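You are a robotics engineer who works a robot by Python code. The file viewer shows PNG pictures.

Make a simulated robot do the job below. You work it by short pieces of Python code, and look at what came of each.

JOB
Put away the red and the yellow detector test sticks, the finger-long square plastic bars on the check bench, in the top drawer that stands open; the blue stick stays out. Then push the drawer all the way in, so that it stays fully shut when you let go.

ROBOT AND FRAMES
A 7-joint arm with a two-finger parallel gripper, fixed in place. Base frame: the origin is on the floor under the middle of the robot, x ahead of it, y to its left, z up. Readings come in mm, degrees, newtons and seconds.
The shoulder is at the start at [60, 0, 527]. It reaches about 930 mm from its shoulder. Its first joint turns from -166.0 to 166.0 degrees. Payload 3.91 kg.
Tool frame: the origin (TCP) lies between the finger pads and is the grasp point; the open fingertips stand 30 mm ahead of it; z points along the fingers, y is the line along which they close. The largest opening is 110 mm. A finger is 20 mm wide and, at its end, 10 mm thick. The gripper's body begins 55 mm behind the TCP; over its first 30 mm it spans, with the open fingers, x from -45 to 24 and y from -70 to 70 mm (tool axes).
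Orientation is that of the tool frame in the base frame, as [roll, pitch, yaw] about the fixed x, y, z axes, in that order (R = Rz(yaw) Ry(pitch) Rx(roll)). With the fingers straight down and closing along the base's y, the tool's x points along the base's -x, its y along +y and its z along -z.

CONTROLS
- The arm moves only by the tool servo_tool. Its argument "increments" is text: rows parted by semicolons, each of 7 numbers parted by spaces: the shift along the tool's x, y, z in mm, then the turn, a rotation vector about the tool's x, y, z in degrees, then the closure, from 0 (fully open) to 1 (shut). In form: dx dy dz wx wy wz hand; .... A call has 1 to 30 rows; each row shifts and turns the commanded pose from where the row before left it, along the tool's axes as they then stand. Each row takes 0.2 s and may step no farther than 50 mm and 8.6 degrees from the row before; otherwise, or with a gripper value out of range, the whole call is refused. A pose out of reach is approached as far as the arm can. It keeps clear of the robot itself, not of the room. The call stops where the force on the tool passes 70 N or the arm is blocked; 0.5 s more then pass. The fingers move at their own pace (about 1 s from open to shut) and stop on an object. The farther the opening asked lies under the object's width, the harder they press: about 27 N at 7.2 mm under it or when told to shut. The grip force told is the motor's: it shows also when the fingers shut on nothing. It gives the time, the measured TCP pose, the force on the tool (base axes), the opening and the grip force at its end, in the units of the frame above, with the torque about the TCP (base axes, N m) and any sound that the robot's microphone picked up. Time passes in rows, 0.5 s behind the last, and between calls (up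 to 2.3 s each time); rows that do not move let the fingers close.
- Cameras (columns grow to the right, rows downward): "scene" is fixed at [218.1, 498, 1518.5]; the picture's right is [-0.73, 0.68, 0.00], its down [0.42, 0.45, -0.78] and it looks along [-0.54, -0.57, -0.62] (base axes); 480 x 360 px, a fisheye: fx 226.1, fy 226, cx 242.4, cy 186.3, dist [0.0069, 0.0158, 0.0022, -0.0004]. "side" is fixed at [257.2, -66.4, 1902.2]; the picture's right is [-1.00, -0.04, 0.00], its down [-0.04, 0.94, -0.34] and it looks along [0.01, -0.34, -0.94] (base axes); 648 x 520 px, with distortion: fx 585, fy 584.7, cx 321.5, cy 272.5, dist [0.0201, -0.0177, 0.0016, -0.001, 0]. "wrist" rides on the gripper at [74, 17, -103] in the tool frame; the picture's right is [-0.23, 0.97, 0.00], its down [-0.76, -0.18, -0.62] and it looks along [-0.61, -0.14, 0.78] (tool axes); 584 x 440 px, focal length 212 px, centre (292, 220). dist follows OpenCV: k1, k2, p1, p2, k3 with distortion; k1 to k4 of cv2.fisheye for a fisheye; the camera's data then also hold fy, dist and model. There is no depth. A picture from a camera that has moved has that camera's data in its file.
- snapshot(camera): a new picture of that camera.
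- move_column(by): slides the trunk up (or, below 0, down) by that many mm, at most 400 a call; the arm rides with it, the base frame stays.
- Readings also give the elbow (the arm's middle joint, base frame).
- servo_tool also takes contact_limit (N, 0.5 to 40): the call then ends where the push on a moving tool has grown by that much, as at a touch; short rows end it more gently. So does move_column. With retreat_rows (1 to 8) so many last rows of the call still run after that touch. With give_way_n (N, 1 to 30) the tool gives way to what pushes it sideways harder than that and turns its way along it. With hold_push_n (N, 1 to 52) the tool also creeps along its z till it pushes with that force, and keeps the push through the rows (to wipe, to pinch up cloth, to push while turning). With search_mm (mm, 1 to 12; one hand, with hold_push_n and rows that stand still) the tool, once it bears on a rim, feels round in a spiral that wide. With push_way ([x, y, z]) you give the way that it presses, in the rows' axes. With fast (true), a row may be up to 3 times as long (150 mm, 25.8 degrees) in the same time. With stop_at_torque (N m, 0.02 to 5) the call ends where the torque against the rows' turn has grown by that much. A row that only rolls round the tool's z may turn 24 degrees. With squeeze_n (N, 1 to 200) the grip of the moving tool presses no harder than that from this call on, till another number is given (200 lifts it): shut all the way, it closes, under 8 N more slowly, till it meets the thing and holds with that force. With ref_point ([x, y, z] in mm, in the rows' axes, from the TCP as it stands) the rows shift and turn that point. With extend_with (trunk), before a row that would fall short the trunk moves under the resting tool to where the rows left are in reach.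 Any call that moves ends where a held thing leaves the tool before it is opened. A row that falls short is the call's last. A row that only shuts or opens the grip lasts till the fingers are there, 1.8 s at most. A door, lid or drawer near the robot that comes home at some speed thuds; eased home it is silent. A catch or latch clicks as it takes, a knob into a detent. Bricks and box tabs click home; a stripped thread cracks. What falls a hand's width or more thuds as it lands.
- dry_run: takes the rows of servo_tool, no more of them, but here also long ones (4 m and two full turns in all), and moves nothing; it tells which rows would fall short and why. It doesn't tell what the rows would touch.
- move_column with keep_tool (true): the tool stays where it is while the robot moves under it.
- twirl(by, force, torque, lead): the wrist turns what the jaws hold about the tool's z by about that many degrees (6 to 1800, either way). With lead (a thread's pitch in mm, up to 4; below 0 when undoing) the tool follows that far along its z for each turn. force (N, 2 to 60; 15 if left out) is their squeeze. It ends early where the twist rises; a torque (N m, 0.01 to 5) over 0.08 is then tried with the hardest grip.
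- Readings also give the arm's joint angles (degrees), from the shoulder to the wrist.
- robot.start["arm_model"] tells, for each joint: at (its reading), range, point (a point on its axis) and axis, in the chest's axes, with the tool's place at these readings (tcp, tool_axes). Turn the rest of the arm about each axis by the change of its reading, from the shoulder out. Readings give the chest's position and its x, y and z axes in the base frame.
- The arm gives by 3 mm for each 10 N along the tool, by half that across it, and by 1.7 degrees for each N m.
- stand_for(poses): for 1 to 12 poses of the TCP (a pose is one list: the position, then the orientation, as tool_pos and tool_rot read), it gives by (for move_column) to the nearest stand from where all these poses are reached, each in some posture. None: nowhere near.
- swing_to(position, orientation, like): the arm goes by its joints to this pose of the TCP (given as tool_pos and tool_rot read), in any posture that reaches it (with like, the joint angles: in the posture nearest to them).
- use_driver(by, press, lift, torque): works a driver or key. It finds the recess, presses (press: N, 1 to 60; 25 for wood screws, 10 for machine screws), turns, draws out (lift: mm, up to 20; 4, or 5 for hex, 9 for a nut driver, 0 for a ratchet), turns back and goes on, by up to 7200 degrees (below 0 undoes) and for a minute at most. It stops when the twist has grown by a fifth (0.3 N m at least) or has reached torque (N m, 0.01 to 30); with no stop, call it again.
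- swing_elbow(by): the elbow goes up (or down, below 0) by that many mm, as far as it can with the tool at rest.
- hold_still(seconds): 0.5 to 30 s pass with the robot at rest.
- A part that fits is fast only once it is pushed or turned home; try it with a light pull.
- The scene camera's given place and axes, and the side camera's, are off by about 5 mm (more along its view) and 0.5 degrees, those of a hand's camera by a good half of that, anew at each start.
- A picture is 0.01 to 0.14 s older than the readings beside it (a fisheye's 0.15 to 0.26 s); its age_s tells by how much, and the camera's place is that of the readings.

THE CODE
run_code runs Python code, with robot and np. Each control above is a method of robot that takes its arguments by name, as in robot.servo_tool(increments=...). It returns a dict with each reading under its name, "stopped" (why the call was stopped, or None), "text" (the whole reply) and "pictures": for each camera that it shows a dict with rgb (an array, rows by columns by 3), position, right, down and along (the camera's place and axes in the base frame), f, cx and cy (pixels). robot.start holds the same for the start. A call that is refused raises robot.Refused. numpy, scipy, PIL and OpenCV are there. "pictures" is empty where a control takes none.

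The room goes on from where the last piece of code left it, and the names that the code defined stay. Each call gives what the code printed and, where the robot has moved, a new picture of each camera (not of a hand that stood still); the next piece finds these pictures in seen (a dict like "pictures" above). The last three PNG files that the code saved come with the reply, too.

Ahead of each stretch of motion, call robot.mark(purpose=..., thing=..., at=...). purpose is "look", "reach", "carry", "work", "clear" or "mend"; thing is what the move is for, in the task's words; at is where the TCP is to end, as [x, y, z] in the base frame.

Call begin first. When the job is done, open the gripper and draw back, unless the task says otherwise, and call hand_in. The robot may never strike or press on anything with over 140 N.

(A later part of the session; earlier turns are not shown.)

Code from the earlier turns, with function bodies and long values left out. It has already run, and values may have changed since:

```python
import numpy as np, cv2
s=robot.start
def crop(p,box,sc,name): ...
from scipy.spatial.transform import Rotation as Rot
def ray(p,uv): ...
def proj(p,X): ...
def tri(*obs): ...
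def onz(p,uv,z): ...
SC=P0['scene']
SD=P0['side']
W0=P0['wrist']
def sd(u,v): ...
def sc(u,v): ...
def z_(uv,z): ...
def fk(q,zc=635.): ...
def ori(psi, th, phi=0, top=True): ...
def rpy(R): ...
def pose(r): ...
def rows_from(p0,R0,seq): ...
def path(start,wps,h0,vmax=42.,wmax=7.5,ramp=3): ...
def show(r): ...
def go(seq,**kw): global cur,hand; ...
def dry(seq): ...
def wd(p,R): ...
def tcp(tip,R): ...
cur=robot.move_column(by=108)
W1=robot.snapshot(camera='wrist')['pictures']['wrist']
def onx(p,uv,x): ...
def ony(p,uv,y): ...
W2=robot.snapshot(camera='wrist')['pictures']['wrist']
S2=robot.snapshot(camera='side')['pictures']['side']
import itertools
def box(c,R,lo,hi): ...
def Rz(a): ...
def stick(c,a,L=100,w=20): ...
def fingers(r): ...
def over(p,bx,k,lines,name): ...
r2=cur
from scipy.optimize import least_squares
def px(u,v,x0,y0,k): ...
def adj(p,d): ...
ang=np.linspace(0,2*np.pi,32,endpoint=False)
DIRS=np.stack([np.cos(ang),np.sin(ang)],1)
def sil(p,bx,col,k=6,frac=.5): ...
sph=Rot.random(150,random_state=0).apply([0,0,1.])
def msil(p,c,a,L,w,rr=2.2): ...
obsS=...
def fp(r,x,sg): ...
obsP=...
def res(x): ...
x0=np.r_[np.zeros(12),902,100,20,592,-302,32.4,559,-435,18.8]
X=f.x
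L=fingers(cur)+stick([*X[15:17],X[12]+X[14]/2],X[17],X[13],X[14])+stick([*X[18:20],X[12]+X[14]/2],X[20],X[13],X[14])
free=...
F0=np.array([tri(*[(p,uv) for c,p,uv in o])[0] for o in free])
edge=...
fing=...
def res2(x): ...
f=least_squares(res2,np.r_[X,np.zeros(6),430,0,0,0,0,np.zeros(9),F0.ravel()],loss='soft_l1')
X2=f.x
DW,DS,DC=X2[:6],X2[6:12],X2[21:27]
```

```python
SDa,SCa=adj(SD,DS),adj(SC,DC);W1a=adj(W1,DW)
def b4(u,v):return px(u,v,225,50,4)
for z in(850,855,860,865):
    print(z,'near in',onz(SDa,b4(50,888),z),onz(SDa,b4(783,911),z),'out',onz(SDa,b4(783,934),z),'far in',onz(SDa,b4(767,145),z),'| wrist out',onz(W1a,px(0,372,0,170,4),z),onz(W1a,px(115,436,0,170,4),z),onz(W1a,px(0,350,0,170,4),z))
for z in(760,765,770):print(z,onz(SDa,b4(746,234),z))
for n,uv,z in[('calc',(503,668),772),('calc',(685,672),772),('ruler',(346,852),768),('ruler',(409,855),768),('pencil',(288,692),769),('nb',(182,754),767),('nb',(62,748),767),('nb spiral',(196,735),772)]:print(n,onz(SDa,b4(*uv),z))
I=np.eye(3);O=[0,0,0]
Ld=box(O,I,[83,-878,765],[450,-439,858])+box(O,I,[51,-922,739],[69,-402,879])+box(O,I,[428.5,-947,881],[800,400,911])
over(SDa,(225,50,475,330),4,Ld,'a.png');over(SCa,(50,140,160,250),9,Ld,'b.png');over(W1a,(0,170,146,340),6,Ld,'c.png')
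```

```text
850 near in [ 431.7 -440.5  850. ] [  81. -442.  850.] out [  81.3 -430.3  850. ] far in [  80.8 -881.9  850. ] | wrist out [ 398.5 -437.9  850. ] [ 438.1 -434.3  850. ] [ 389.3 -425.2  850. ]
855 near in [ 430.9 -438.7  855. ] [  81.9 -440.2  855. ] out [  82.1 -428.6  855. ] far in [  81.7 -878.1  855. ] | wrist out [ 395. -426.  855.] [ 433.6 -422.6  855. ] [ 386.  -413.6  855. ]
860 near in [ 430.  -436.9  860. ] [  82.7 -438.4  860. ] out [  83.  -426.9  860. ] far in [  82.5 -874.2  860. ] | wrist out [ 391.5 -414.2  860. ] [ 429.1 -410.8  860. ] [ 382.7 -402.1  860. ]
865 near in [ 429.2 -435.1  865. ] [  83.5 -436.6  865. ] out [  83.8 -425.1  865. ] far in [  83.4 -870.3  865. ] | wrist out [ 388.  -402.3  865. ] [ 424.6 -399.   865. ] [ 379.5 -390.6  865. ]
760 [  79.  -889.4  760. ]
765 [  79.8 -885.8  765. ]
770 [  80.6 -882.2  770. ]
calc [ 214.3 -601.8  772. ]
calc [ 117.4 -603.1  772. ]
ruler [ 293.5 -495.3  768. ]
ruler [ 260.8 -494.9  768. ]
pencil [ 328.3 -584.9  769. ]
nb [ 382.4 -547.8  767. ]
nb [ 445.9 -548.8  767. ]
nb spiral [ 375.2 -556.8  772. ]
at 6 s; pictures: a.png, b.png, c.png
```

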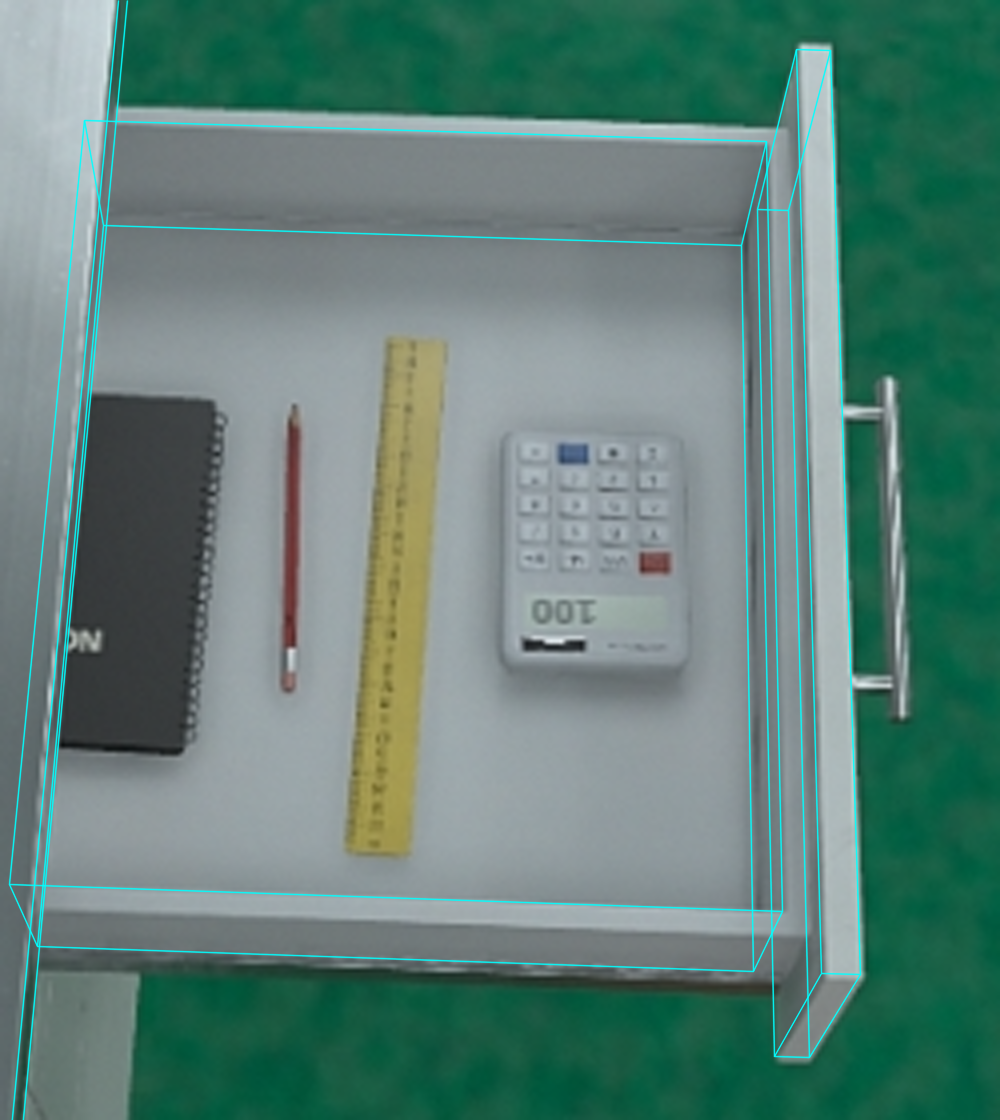

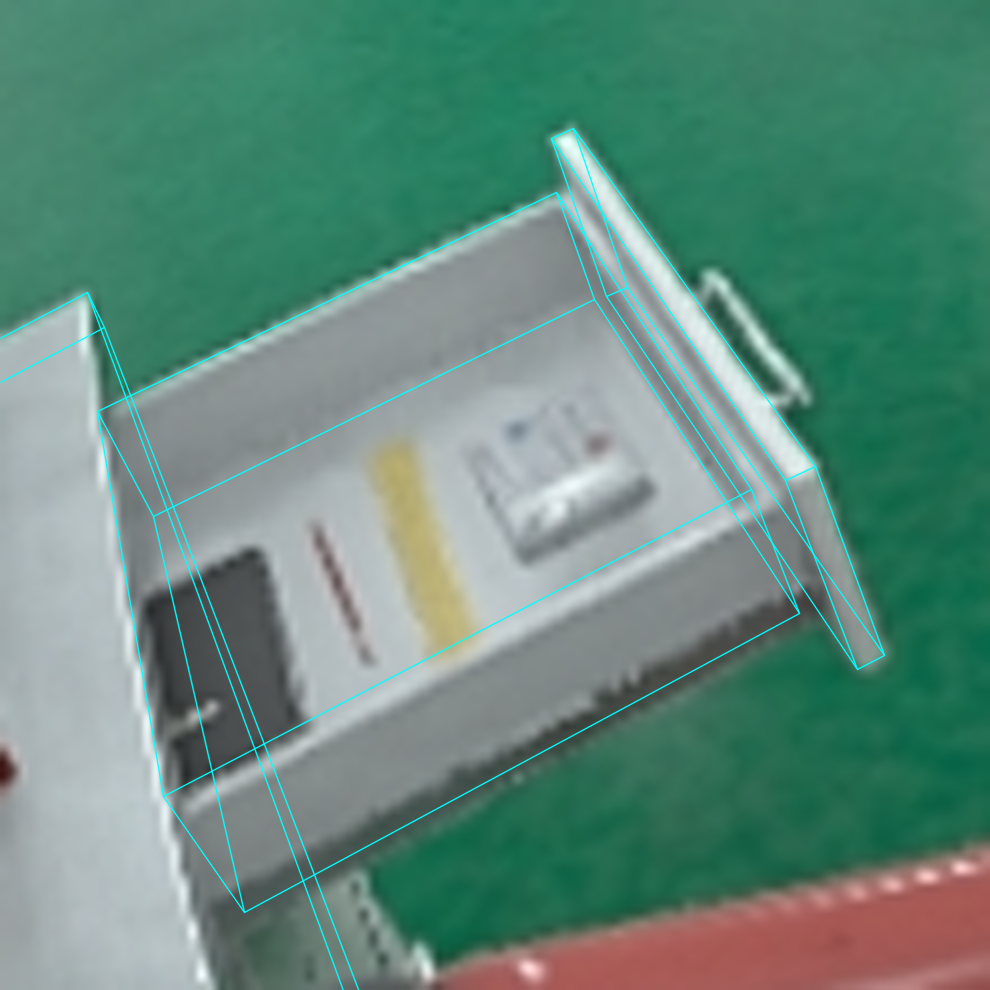

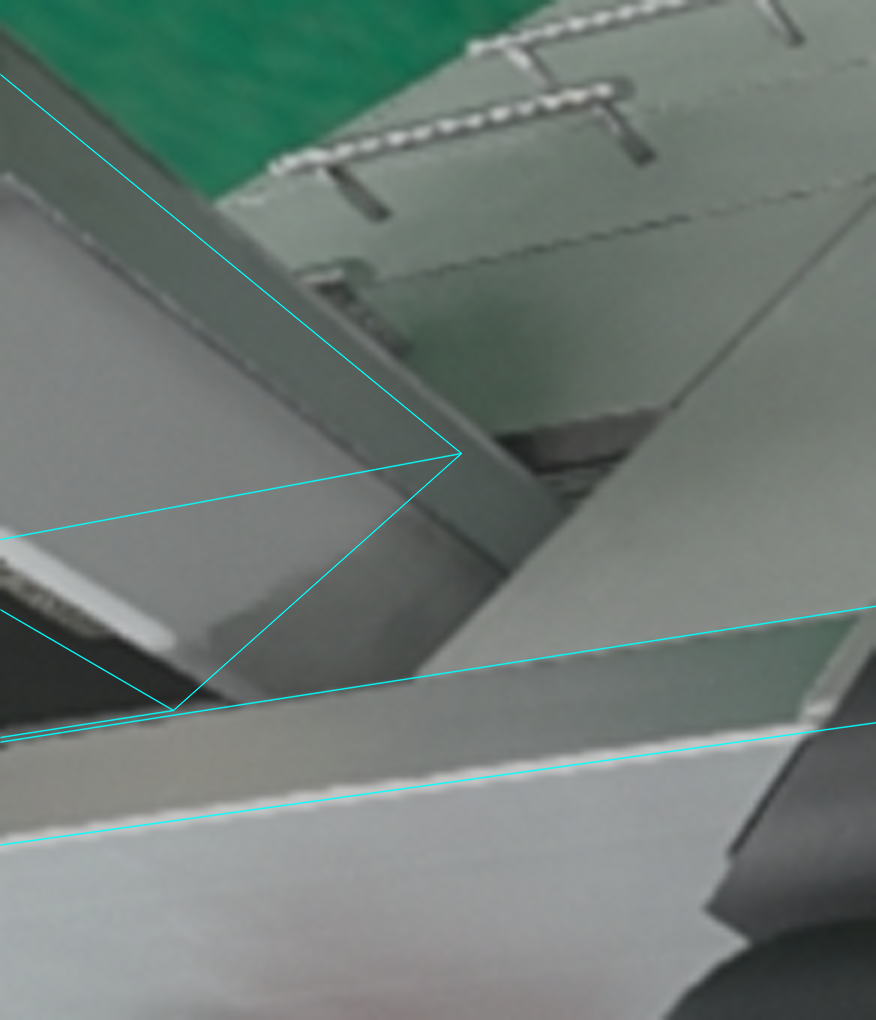

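```python
def hd(a):return np.array([np.cos(np.radians(a)),np.sin(np.radians(a)),0])
RY=ori(32,46,0,False);tipY=np.array([591,-299.3,920.5])+6*hd(33.5)
seq=path(pose(cur),[(tcp(tipY,RY),RY,.58)],.5,vmax=30)
print(len(seq),[wd(p,R) for p,R,h in seq])
t=robot.dry_run(increments=rows_from(*pose(cur),seq))['text'];print(t)
if 'every row' in t:
    robot.mark(purpose='reach',thing='yellow test stick',at=tcp(tipY,RY).round().tolist())
    r=go(seq+[seq[-1],(seq[-1][0],RY,1.)]);rY=r
    print(tcp(tipY,RY))
    W3=robot.snapshot(camera='wrist')['pictures']['wrist'];S3=robot.snapshot(camera='side')['pictures']['side']
    L=fingers(cur)+stick([590.9,-299.3,920],33.5,97.3,18.4)+stick([556.3,-431.7,920],20.2,97.3,18.4)
    over(adj(W3,DW),(150,60,450,280),4,L,'a.png');over(adj(S3,DS),(80,230,260,370),6,L,'b.png')
```

```text
6 [702, 703, 705, 707, 709, 710]
every row is in reach
clock: 7.9
tool_pos: [576.4, -306.9, 940.3]
tool_rot: [179.9, 45.7, -148.1]
force: [0.3, -0.6, 0.9]
mean force: [-0.02, -0.08, 0.27]
ft_torque: [-0.02, 0.0, 0.03]
gripper_width: 20.9
grip_force: 26.7
joint angles: [44.8, 33.1, 0.9, 36.3, 43.7, 94.8, -65.8]
elbow: [225.8, -167.0, 926.7]
joints allow a turn about the tool's z of: [240.0, -110.0]
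trunk travel left (down, up): [-190.0, 0.0]
chest position: [1.2, -0.3, 634.4]
chest axes: [[1.0, 0.0, -0.002], [0.0, 1.0, 0.0012], [0.002, -0.0012, 1.0]]
[ 577.70227249 -307.42413862  941.33975111]
at 8 s; pictures: scene, wrist, side, a.png, b.png
```

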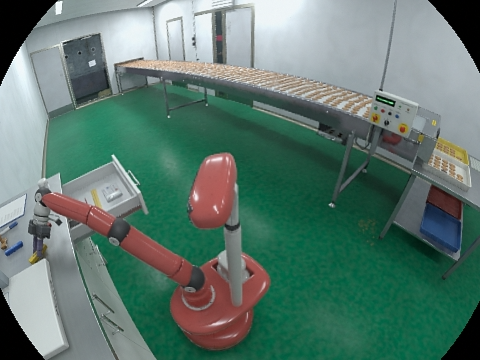

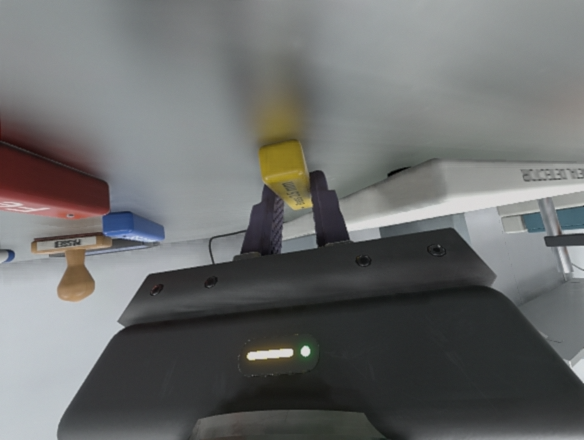

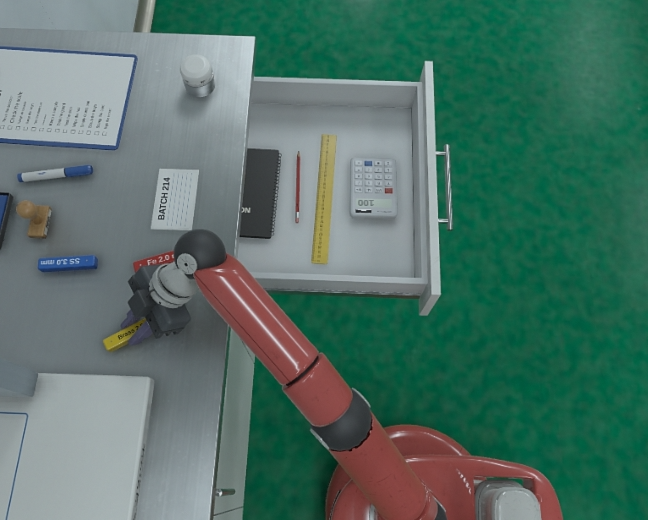

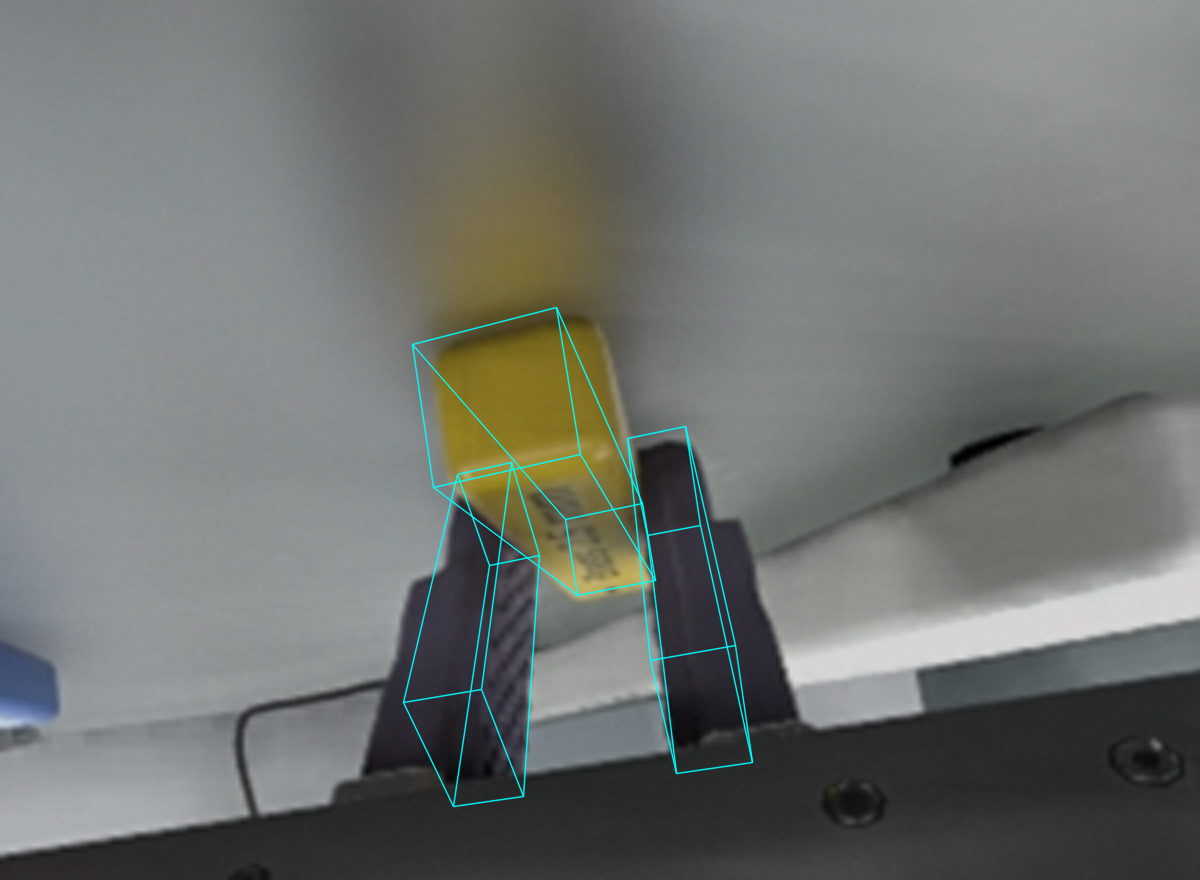

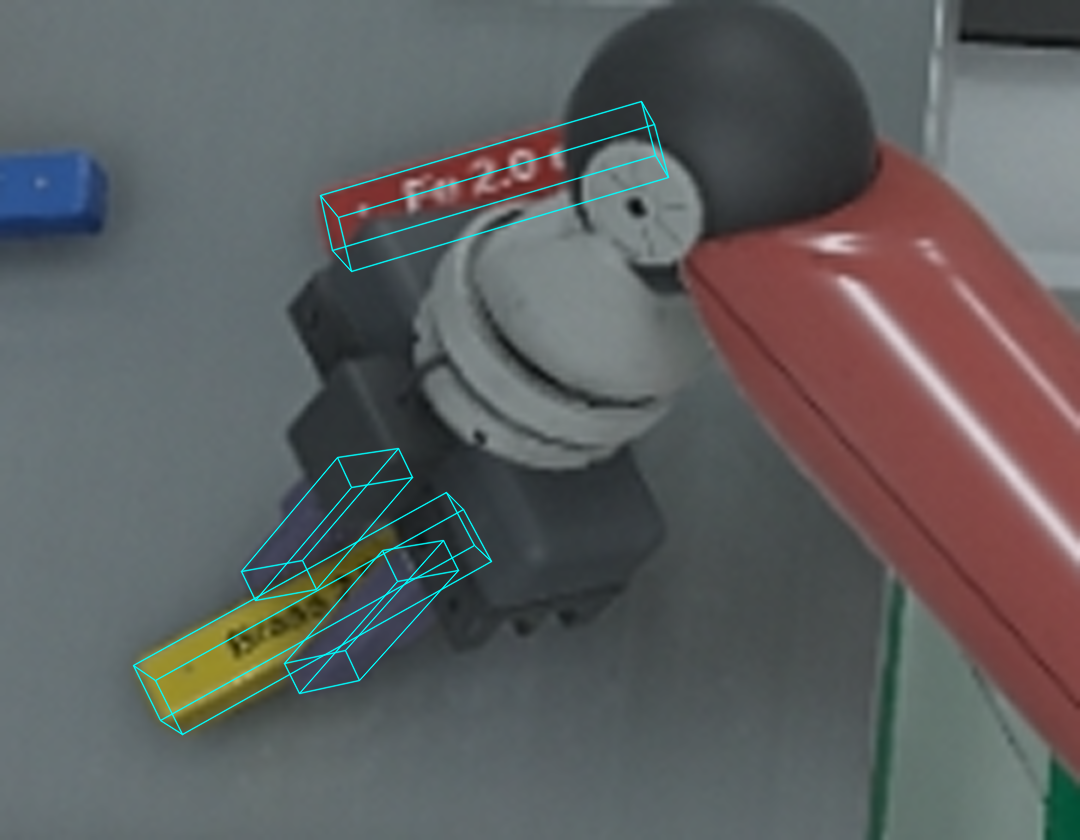

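```python
def body(p,R):return box(p,R,[-24,-48,-120],[24,48,-58])
over(adj(S3,DS),(100,220,260,360),6,body(*pose(cur)),'a.png')
def W(tip,psi,th=46,phi=0,h=1.):
    R=ori(psi,th,phi,False);return (tcp(tip,R),R,h)
seq=path(pose(cur),[W([562,-308,942],28),W([445,-365,952],22),W([366,-430,935],18),W([357,-490,875],18),W([357,-534,806],18)],1.)
print(len(seq))
for p,R,h in seq:print((p+30*R[:,2]).round(),(p+R@[74,17,-103]).round(),(p-205*R[:,2]).round(),wd(p,R))
dry(seq+[W([357,-537,775],18)])
```

```text
14
[ 587. -298.  926.] [ 453. -359.  966.] [ 443. -385. 1090.] 709
[ 572. -304.  938.] [ 435. -360.  977.] [ 424. -386. 1101.] 707
[ 545. -315.  945.] [ 406. -366.  984.] [ 394. -391. 1108.] 699
[ 508. -331.  949.] [ 368. -378.  988.] [ 355. -402. 1112.] 691
[ 472. -349.  951.] [ 330. -392.  991.] [ 317. -416. 1115.] 685
[ 437. -370.  952.] [ 294. -408.  991.] [ 280. -432. 1115.] 683
[ 403. -392.  948.] [ 258. -426.  987.] [ 244. -449. 1111.] 680
[ 373. -418.  940.] [ 228. -448.  979.] [ 212. -471. 1103.] 681
[ 361. -451.  920.] [ 216. -480.  959.] [ 200. -503. 1083.] 689
[ 358. -478.  890.] [ 212. -507.  929.] [ 197. -530. 1053.] 689
[ 357. -503.  858.] [ 212. -532.  897.] [ 196. -555. 1021.] 690
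[ 357. -519.  833.] [ 212. -549.  872.] [ 196. -572.  996.] 690
[ 357. -529.  815.] [ 212. -559.  854.] [ 196. -582.  978.] 689
[ 357. -534.  806.] [ 212. -563.  845.] [ 196. -586.  969.] 689
every row is in reach
at 8 s; pictures: scene, wrist, side, a.png
```

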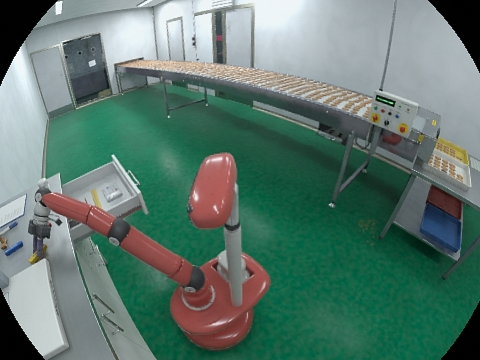

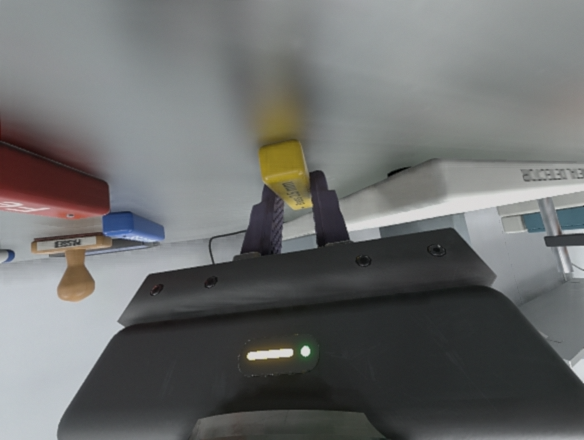

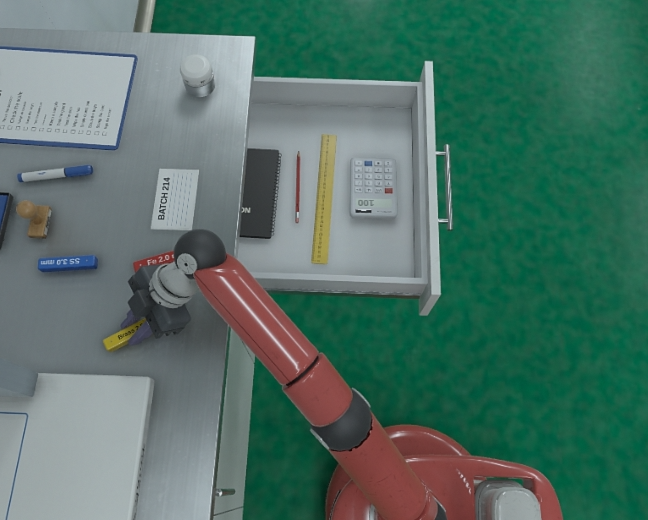

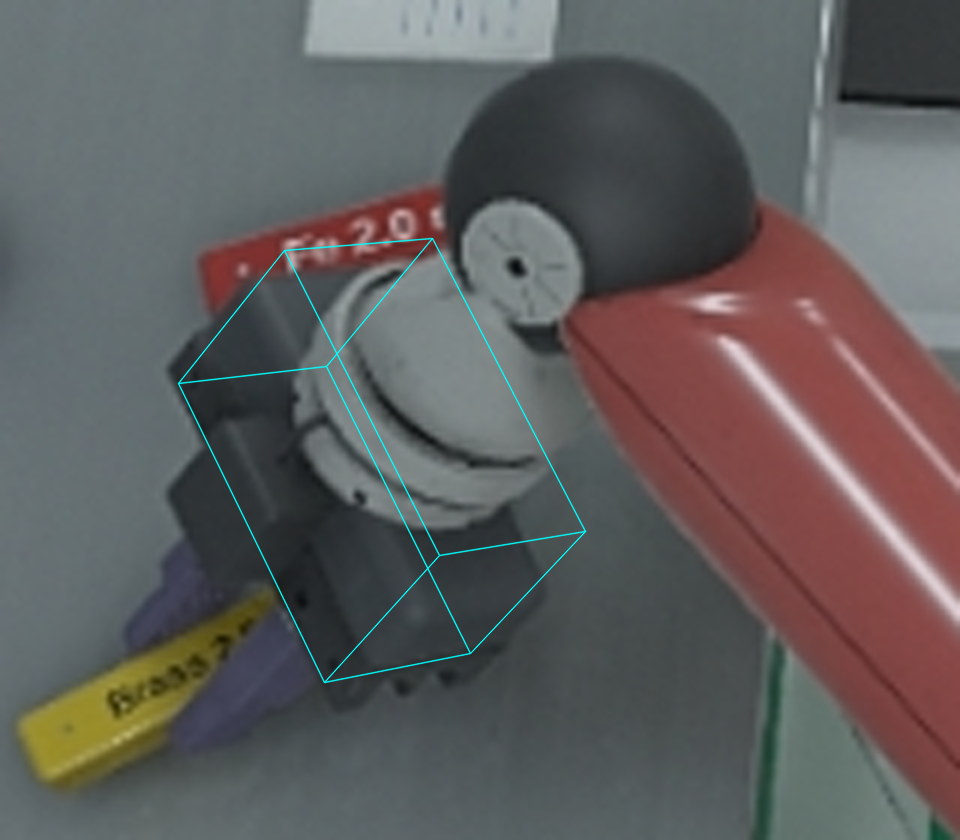

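```python
robot.mark(purpose='carry',thing='yellow test stick',at=W([357,-537,778],18)[0].round().tolist())
r=go(seq);r4=r
W4=robot.snapshot(camera='wrist')['pictures']['wrist'];S4=robot.snapshot(camera='side')['pictures']['side']
Ld=box(O,I,[81,-882,768],[600,-441,850])+box(O,Rz(-1),[391,-752,768],[540,-541,778])
over(adj(W4,DW),(0,0,584,300),2,Ld,'a.png');over(adj(S4,DS),(200,110,460,330),4,fingers(cur),'b.png')
```

```text
clock: 11.1
tool_pos: [338.9, -541.2, 828.2]
tool_rot: [-179.8, 45.8, -161.9]
force: [-0.4, -0.4, -0.5]
ft_torque: [0.01, 0.02, -0.02]
gripper_width: 20.9
grip_force: 26.9
joint angles: [74.2, 37.5, -5.5, 48.4, 49.4, 97.3, -91.5]
elbow: [128.4, -247.2, 906.9]
joints allow a turn about the tool's z of: [270.0, -80.0]
trunk travel left (down, up): [-190.0, 0.0]
chest position: [0.6, -3.1, 634.7]
chest axes: [[1.0, 0.0, -0.0006], [0.0, 1.0, 0.0025], [0.0006, -0.0025, 1.0]]
at 11 s; pictures: scene, wrist, side, a.png, b.png
```

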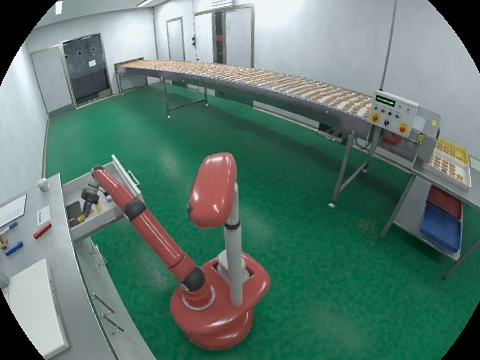

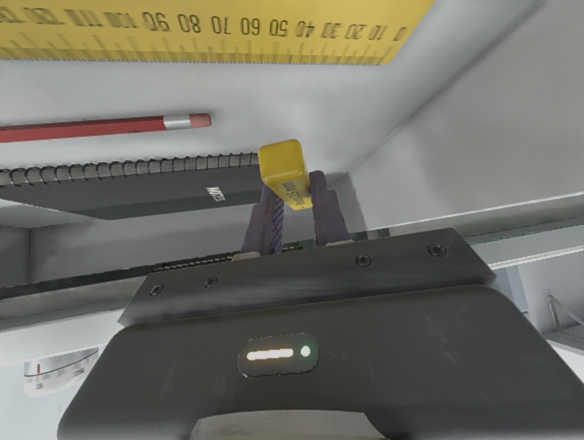

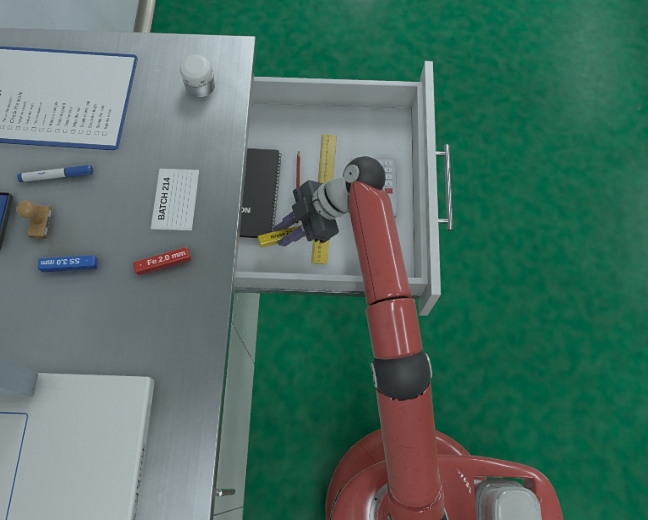

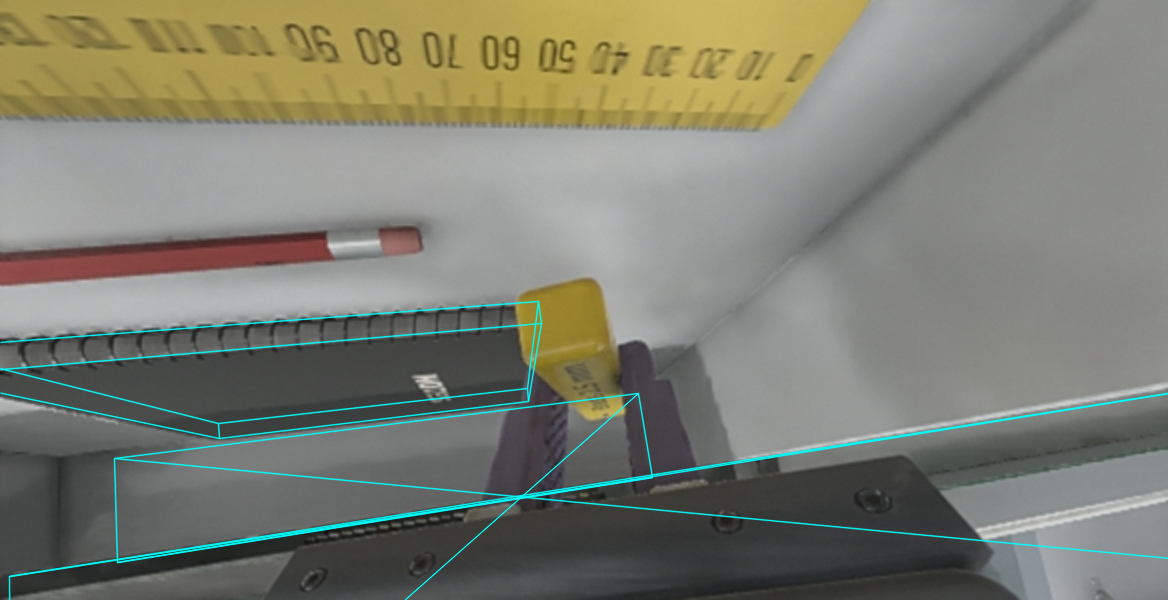

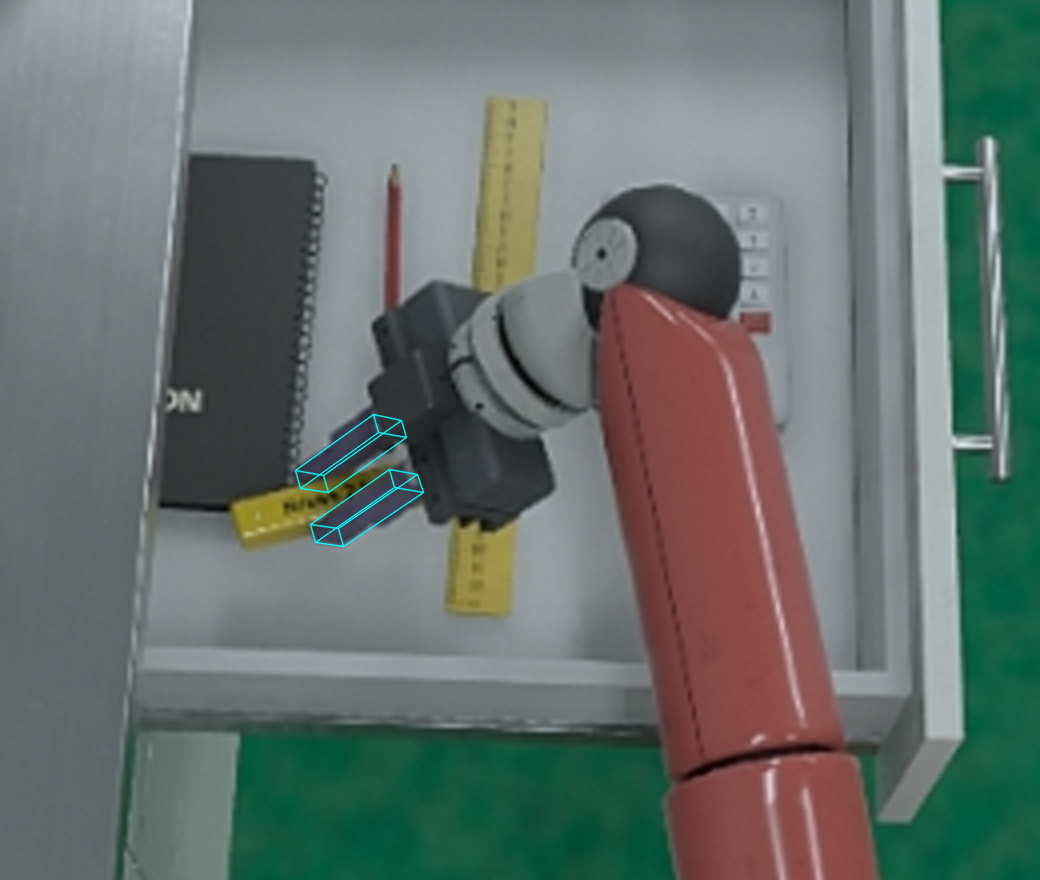

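```python
W4a=adj(W4,DW);w4=lambda u,v:px(u,v,0,0,2)
for z in(760,765,770):print(z,np.linalg.norm(onz(W4a,w4(754,66),z)-onz(W4a,w4(311,43),z)),onz(W4a,w4(1080,5),z),onz(W4a,w4(800,252),z),onz(W4a,w4(400,123),z),onz(W4a,w4(505,312),z+5))
print(tri((W4a,w4(775,130)),(SDa,b4(346,852))),tri((W4a,w4(424,238)),(SDa,b4(288,692))))
print(ony(W4a,w4(1100,397),-441))
```

```text
760 93.17349408495961 [ 272.8 -427.6  760. ] [ 371.6 -427.   760. ] [ 301.  -581.8  760. ] [ 396.6 -561.8  765. ]
765 87.96965385858925 [ 269.2 -435.3  765. ] [ 362.5 -434.8  765. ] [ 295.8 -581.   765. ] [ 385.5 -562.   770. ]
770 82.76188736368937 [ 265.6 -443.1  770. ] [ 353.3 -442.6  770. ] [ 290.6 -580.1  770. ] [ 374.3 -562.3  775. ]
(array([ 293.1, -493.8,  771.4]), [0.4, 0.4]) (array([ 328.1, -583.7,  771.2]), [0.2, 0.2])
[ 280.6 -441.   847.8]
at 11 s; pictures: none, as the robot has not moved
```

```python
seq=path(pose(cur),[W([358,-537,786],18),W([358,-537,771],18)],1.,vmax=4,ramp=0)
r=go(seq,contact_limit=2.5)
p,R=pose(cur);print(p+30*R[:,2])
```

```text
clock: 13.7
tool_pos: [336.1, -544.0, 798.8]
tool_rot: [179.8, 46.1, -162.2]
force: [-0.9, 0.5, -1.0]
ft_torque: [-0.02, 0.03, -0.02]
gripper_width: 20.9
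grip_force: 27.0
joint angles: [74.5, 37.3, -5.3, 53.8, 49.2, 94.2, -95.4]
elbow: [121.1, -249.0, 909.7]
joints allow a turn about the tool's z of: [270.0, -80.0]
trunk travel left (down, up): [-190.0, 0.0]
chest position: [0.5, -3.0, 634.7]
chest axes: [[1.0, 0.0, -0.0005], [0.0, 1.0, 0.0023], [0.0005, -0.0023, 1.0]]
stopped in row 10: the force on the tool changed by as much as was asked; the commanded pose now lies on the row's line, as far along as the tool got
[ 356.64959911 -537.29226095  777.99807188]
at 14 s; pictures: scene, wrist, side
```

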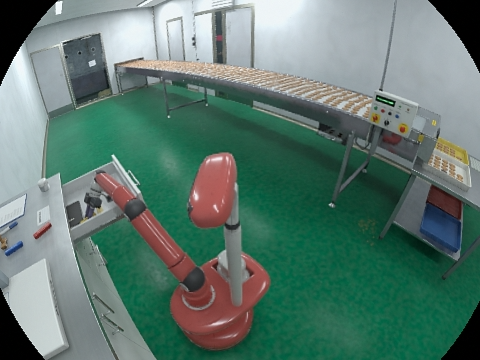

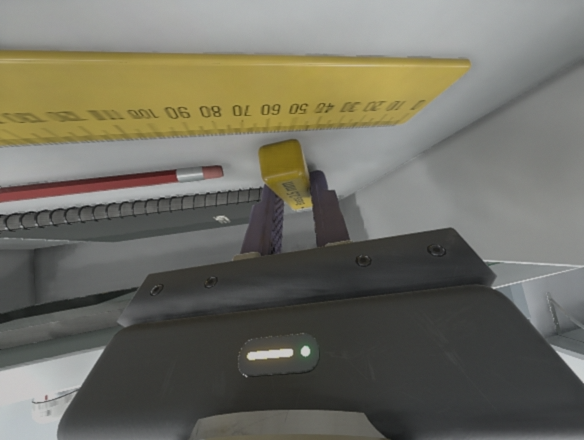

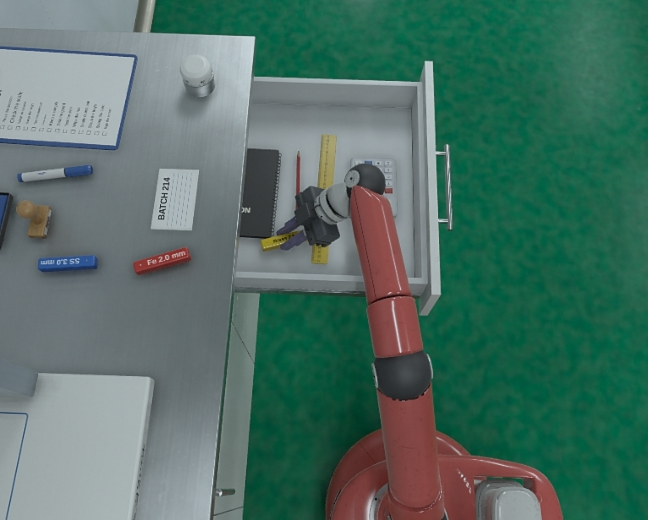

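```python
cR=np.array([556.3,-431.7,0])
for psi,th,phi in[(10,46,-6),(10,48,-6),(8,46,-6),(10,48,-4),(12,48,-6),(12,50,-5),(5,48,0),(2,47,0),(10,52,0),(20,58,0)]:
    tip=cR+3*hd(psi)+[0,0,920.5+27*np.sin(np.radians(-phi))];w=W(tip,psi,th,phi);print(psi,th,phi,wd(*w[:2]))
tipR=cR+3*hd(10)+[0,0,923];gR=W(tipR,10,48,-6,.6)
p,R=pose(cur);t0=p+30*R[:,2]
preR=W([482,-447,942],6,48,-6,.52)
seqA=[(p,R,.71)]+path((p,R),[(p+[0,1,34],R,.71)],.71,vmax=25,ramp=1)
seqB=path(seqA[-1][:2],[W([362,-490,885],12,47,-3,.62),W([395,-455,940],6,48,-6,.55),preR],.71,ramp=2)
seqC=path(preR[:2],[gR],.52,vmax=30)
for p,R,h in seqA+seqB+seqC:print((p+30*R[:,2]).round(),(p+R@[74,17,-103]).round(),(p-205*R[:,2]).round(),wd(p,R),round(h,2))
dry(seqA+seqB+seqC)
```

```text
10 46 -6 713
10 48 -6 708
8 46 -6 710
10 48 -4 712
12 48 -6 712
12 50 -5 709
5 48 0 708
2 47 0 706
10 52 0 707
20 58 0 717
[ 357. -537.  778.] [ 211. -567.  817.] [ 196. -590.  941.] 678 0.71
[ 357. -537.  786.] [ 211. -566.  825.] [ 196. -590.  949.] 682 0.71
[ 357. -537.  803.] [ 211. -566.  842.] [ 196. -589.  966.] 690 0.71
[ 357. -536.  812.] [ 211. -566.  851.] [ 196. -589.  975.] 693 0.71
[ 357. -530.  822.] [ 211. -557.  861.] [ 195. -580.  985.] 690 0.7
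[ 358. -517.  842.] [ 211. -540.  880.] [ 193. -561. 1004.] 684 0.67
[ 360. -498.  872.] [ 213. -514.  908.] [ 192. -531. 1033.] 677 0.64
[ 366. -480.  902.] [ 217. -487.  936.] [ 194. -500. 1061.] 671 0.6
[ 380. -463.  929.] [ 231. -462.  962.] [ 206. -470. 1087.] 668 0.57
[ 410. -452.  941.] [ 260. -447.  973.] [ 235. -454. 1097.] 671 0.54
[ 446. -448.  942.] [ 296. -443.  974.] [ 271. -450. 1098.] 679 0.53
[ 470. -447.  942.] [ 320. -442.  974.] [ 295. -449. 1098.] 687 0.52
[ 482. -447.  942.] [ 332. -442.  974.] [ 307. -449. 1098.] 691 0.52
[ 488. -446.  940.] [ 339. -442.  972.] [ 313. -449. 1097.] 692 0.53
[ 501. -443.  937.] [ 352. -441.  969.] [ 326. -448. 1094.] 694 0.54
[ 521. -439.  932.] [ 371. -439.  965.] [ 345. -447. 1089.] 698 0.56
[ 540. -435.  928.] [ 390. -438.  960.] [ 365. -446. 1084.] 703 0.58
[ 553. -432.  925.] [ 403. -437.  957.] [ 378. -446. 1081.] 706 0.59
[ 559. -431.  923.] [ 410. -437.  955.] [ 384. -445. 1079.] 708 0.6
every row is in reach
at 14 s; pictures: scene, wrist, side
```

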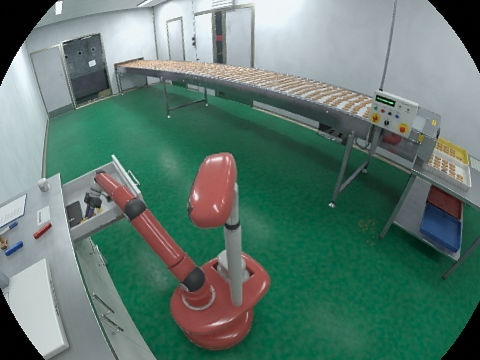

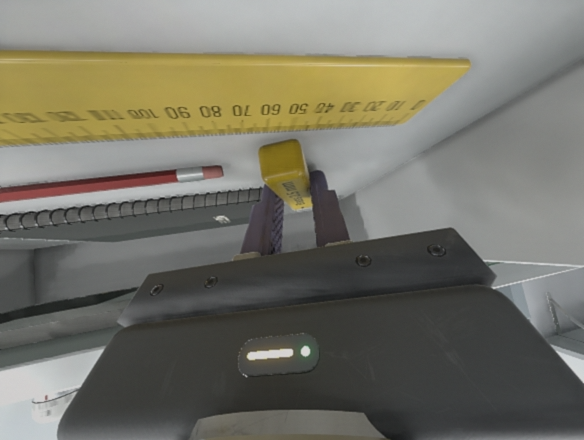

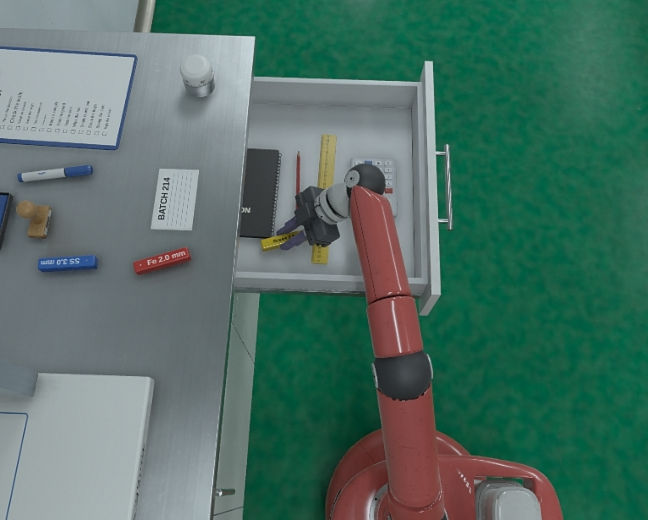

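```python
robot.mark(purpose='clear',thing='yellow test stick',at=seqA[-1][0].round().tolist())
r=go(seqA)
if r['stopped'] is None and r['gripper_width']>27:
    robot.mark(purpose='reach',thing='red test stick',at=gR[0].round().tolist())
    r=go(seqB);r5=r
    W5=robot.snapshot(camera='wrist')['pictures']['wrist'];S5=robot.snapshot(camera='side')['pictures']['side']
    L=fingers(cur)+stick([556.3,-431.7,920.5],20.2,100,20.5)
    over(adj(W5,DW),(150,60,450,280),4,L,'a.png');over(adj(S5,DS),(110,200,350,320),5,L,'b.png')
```

```text
clock: 15.1
tool_pos: [333.9, -544.5, 832.1]
tool_rot: [179.7, 46.1, -162.3]
force: [0.3, -0.6, 0.9]
ft_torque: [0.01, -0.03, 0.01]
gripper_width: 31.8
grip_force: 0.0
joint angles: [75.1, 38.3, -4.9, 46.4, 49.5, 98.5, -90.6]
elbow: [123.3, -254.5, 905.7]
joints allow a turn about the tool's z of: [260.0, -80.0]
trunk travel left (down, up): [-190.0, 0.0]
chest position: [0.5, -3.0, 634.7]
chest axes: [[1.0, 0.0, -0.0005], [0.0, 1.0, 0.0023], [0.0005, -0.0023, 1.0]]
clock: 17.5
tool_pos: [458.8, -442.7, 962.0]
tool_rot: [-171.0, 47.9, -167.0]
force: [0.3, 0.3, -0.2]
ft_torque: [-0.03, 0.01, 0.07]
gripper_width: 53.1
grip_force: 0.1
joint angles: [58.9, 24.2, -4.1, 48.6, 44.1, 82.5, -67.3]
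elbow: [155.5, -162.3, 958.2]
joints allow a turn about the tool's z of: [240.0, -110.0]
trunk travel left (down, up): [-190.0, 0.0]
chest position: [0.0, -1.7, 635.0]
chest axes: [[1.0, 0.0, -0.0011], [0.0, 1.0, 0.0014], [0.0011, -0.0014, 1.0]]
at 17 s; pictures: scene, wrist, side, a.png, b.png
```

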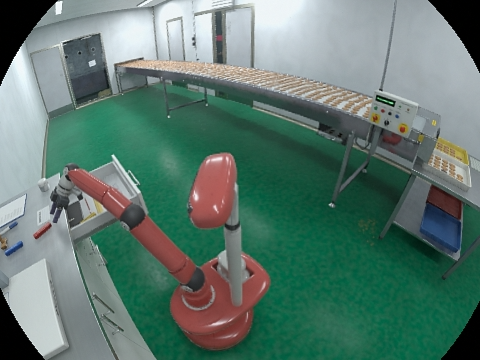

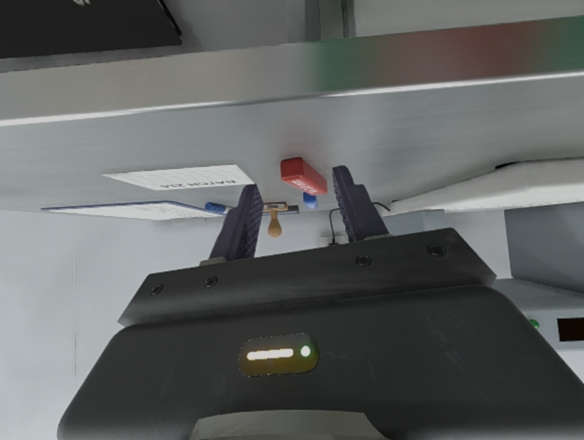

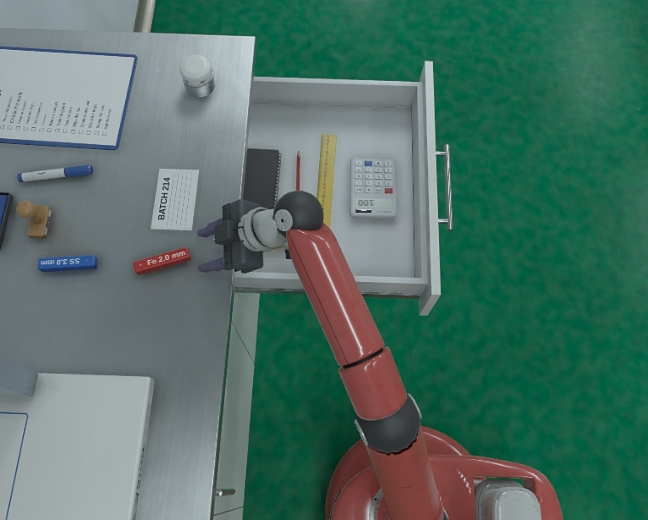

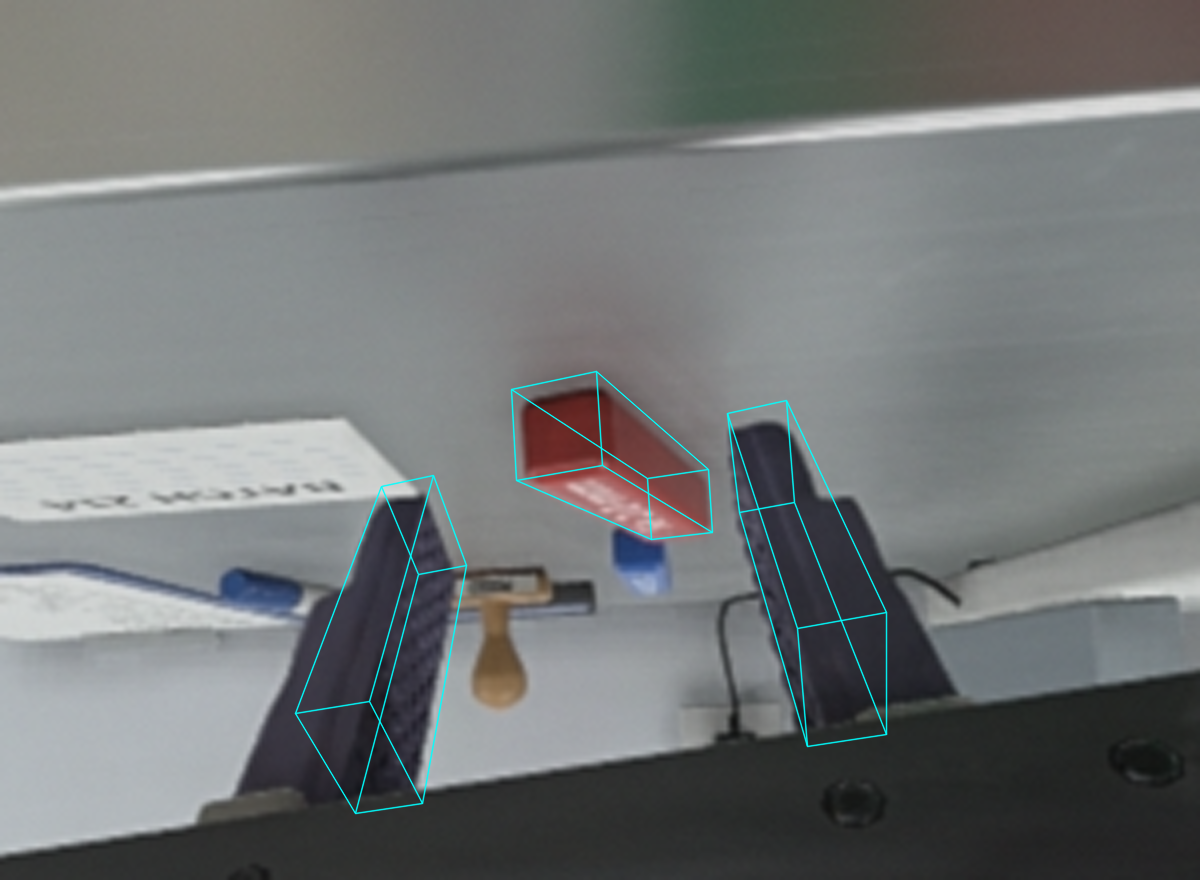

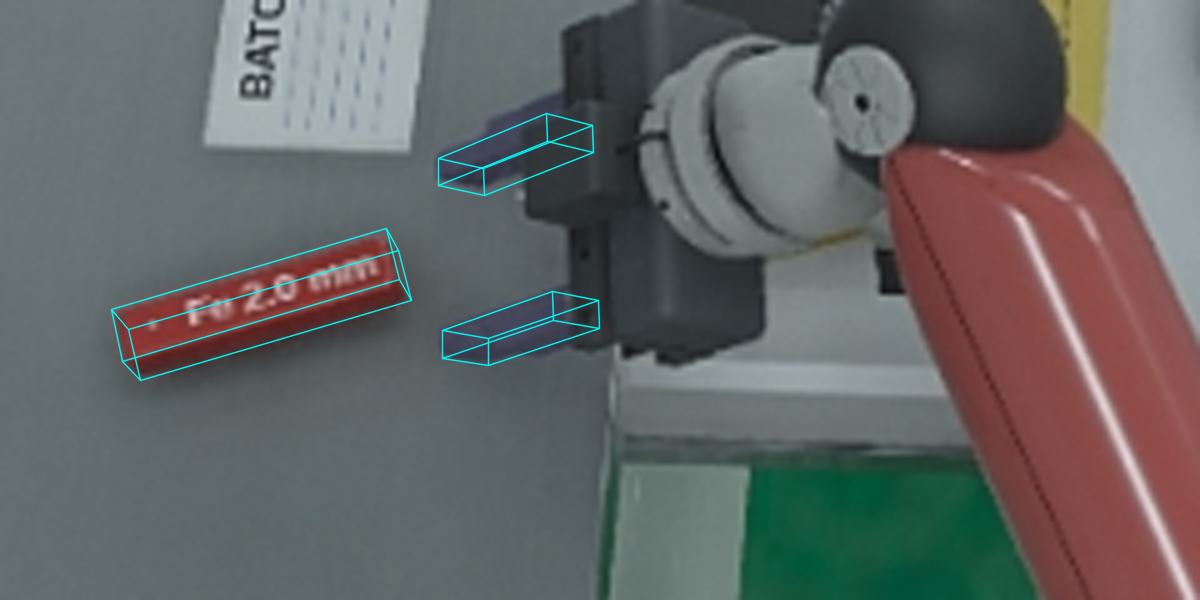

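```python
gR=W(tipR+[0,0,0.3],11,48,-6,.62)
seq=path(pose(cur),[W([518,-443,933],8.5,48,-6,.55),gR],.52,vmax=30)
t=robot.dry_run(increments=rows_from(*pose(cur),seq))['text'];print(t,wd(*gR[:2]))
if 'every row' in t:
    robot.mark(purpose='reach',thing='red test stick',at=gR[0].round().tolist())
    r=go(seq+[seq[-1],(gR[0],gR[1],1.)]);rR=r
    print(gR[0],rpy(gR[1]))
    W6=robot.snapshot(camera='wrist')['pictures']['wrist'];S6=robot.snapshot(camera='side')['pictures']['side']
    a=np.hstack([W3['rgb'][120:260,230:360],W6['rgb'][120:260,230:360]]);crop(a,(0,0,260,140),5,'a.png')
    over(adj(S6,DS),(110,180,350,310),5,fingers(cur)+stick([556.3,-431.7,922],11,100,20.5),'b.png')
```

```text
every row is in reach 710
clock: 19.5
tool_pos: [539.0, -436.0, 944.5]
tool_rot: [-170.9, 47.3, -162.6]
force: [-0.5, 0.7, -0.6]
mean force: [0.24, -0.12, 0.47]
ft_torque: [-0.03, -0.01, 0.0]
gripper_width: 21.2
grip_force: 27.2
joint angles: [53.0, 35.5, -2.8, 32.3, 41.9, 84.5, -61.8]
elbow: [209.7, -200.2, 914.1]
joints allow a turn about the tool's z of: [230.0, -110.0]
trunk travel left (down, up): [-190.0, 0.0]
chest position: [0.3, -1.8, 635.0]
chest axes: [[1.0, 0.0, -0.0017], [0.0, 1.0, 0.0016], [0.0017, -0.0016, 1.0]]
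[ 536.96931468 -433.37327278  943.26395117] [-171.07, 47.65, -162.38]
at 20 s; pictures: scene, wrist, side, a.png, b.png
```

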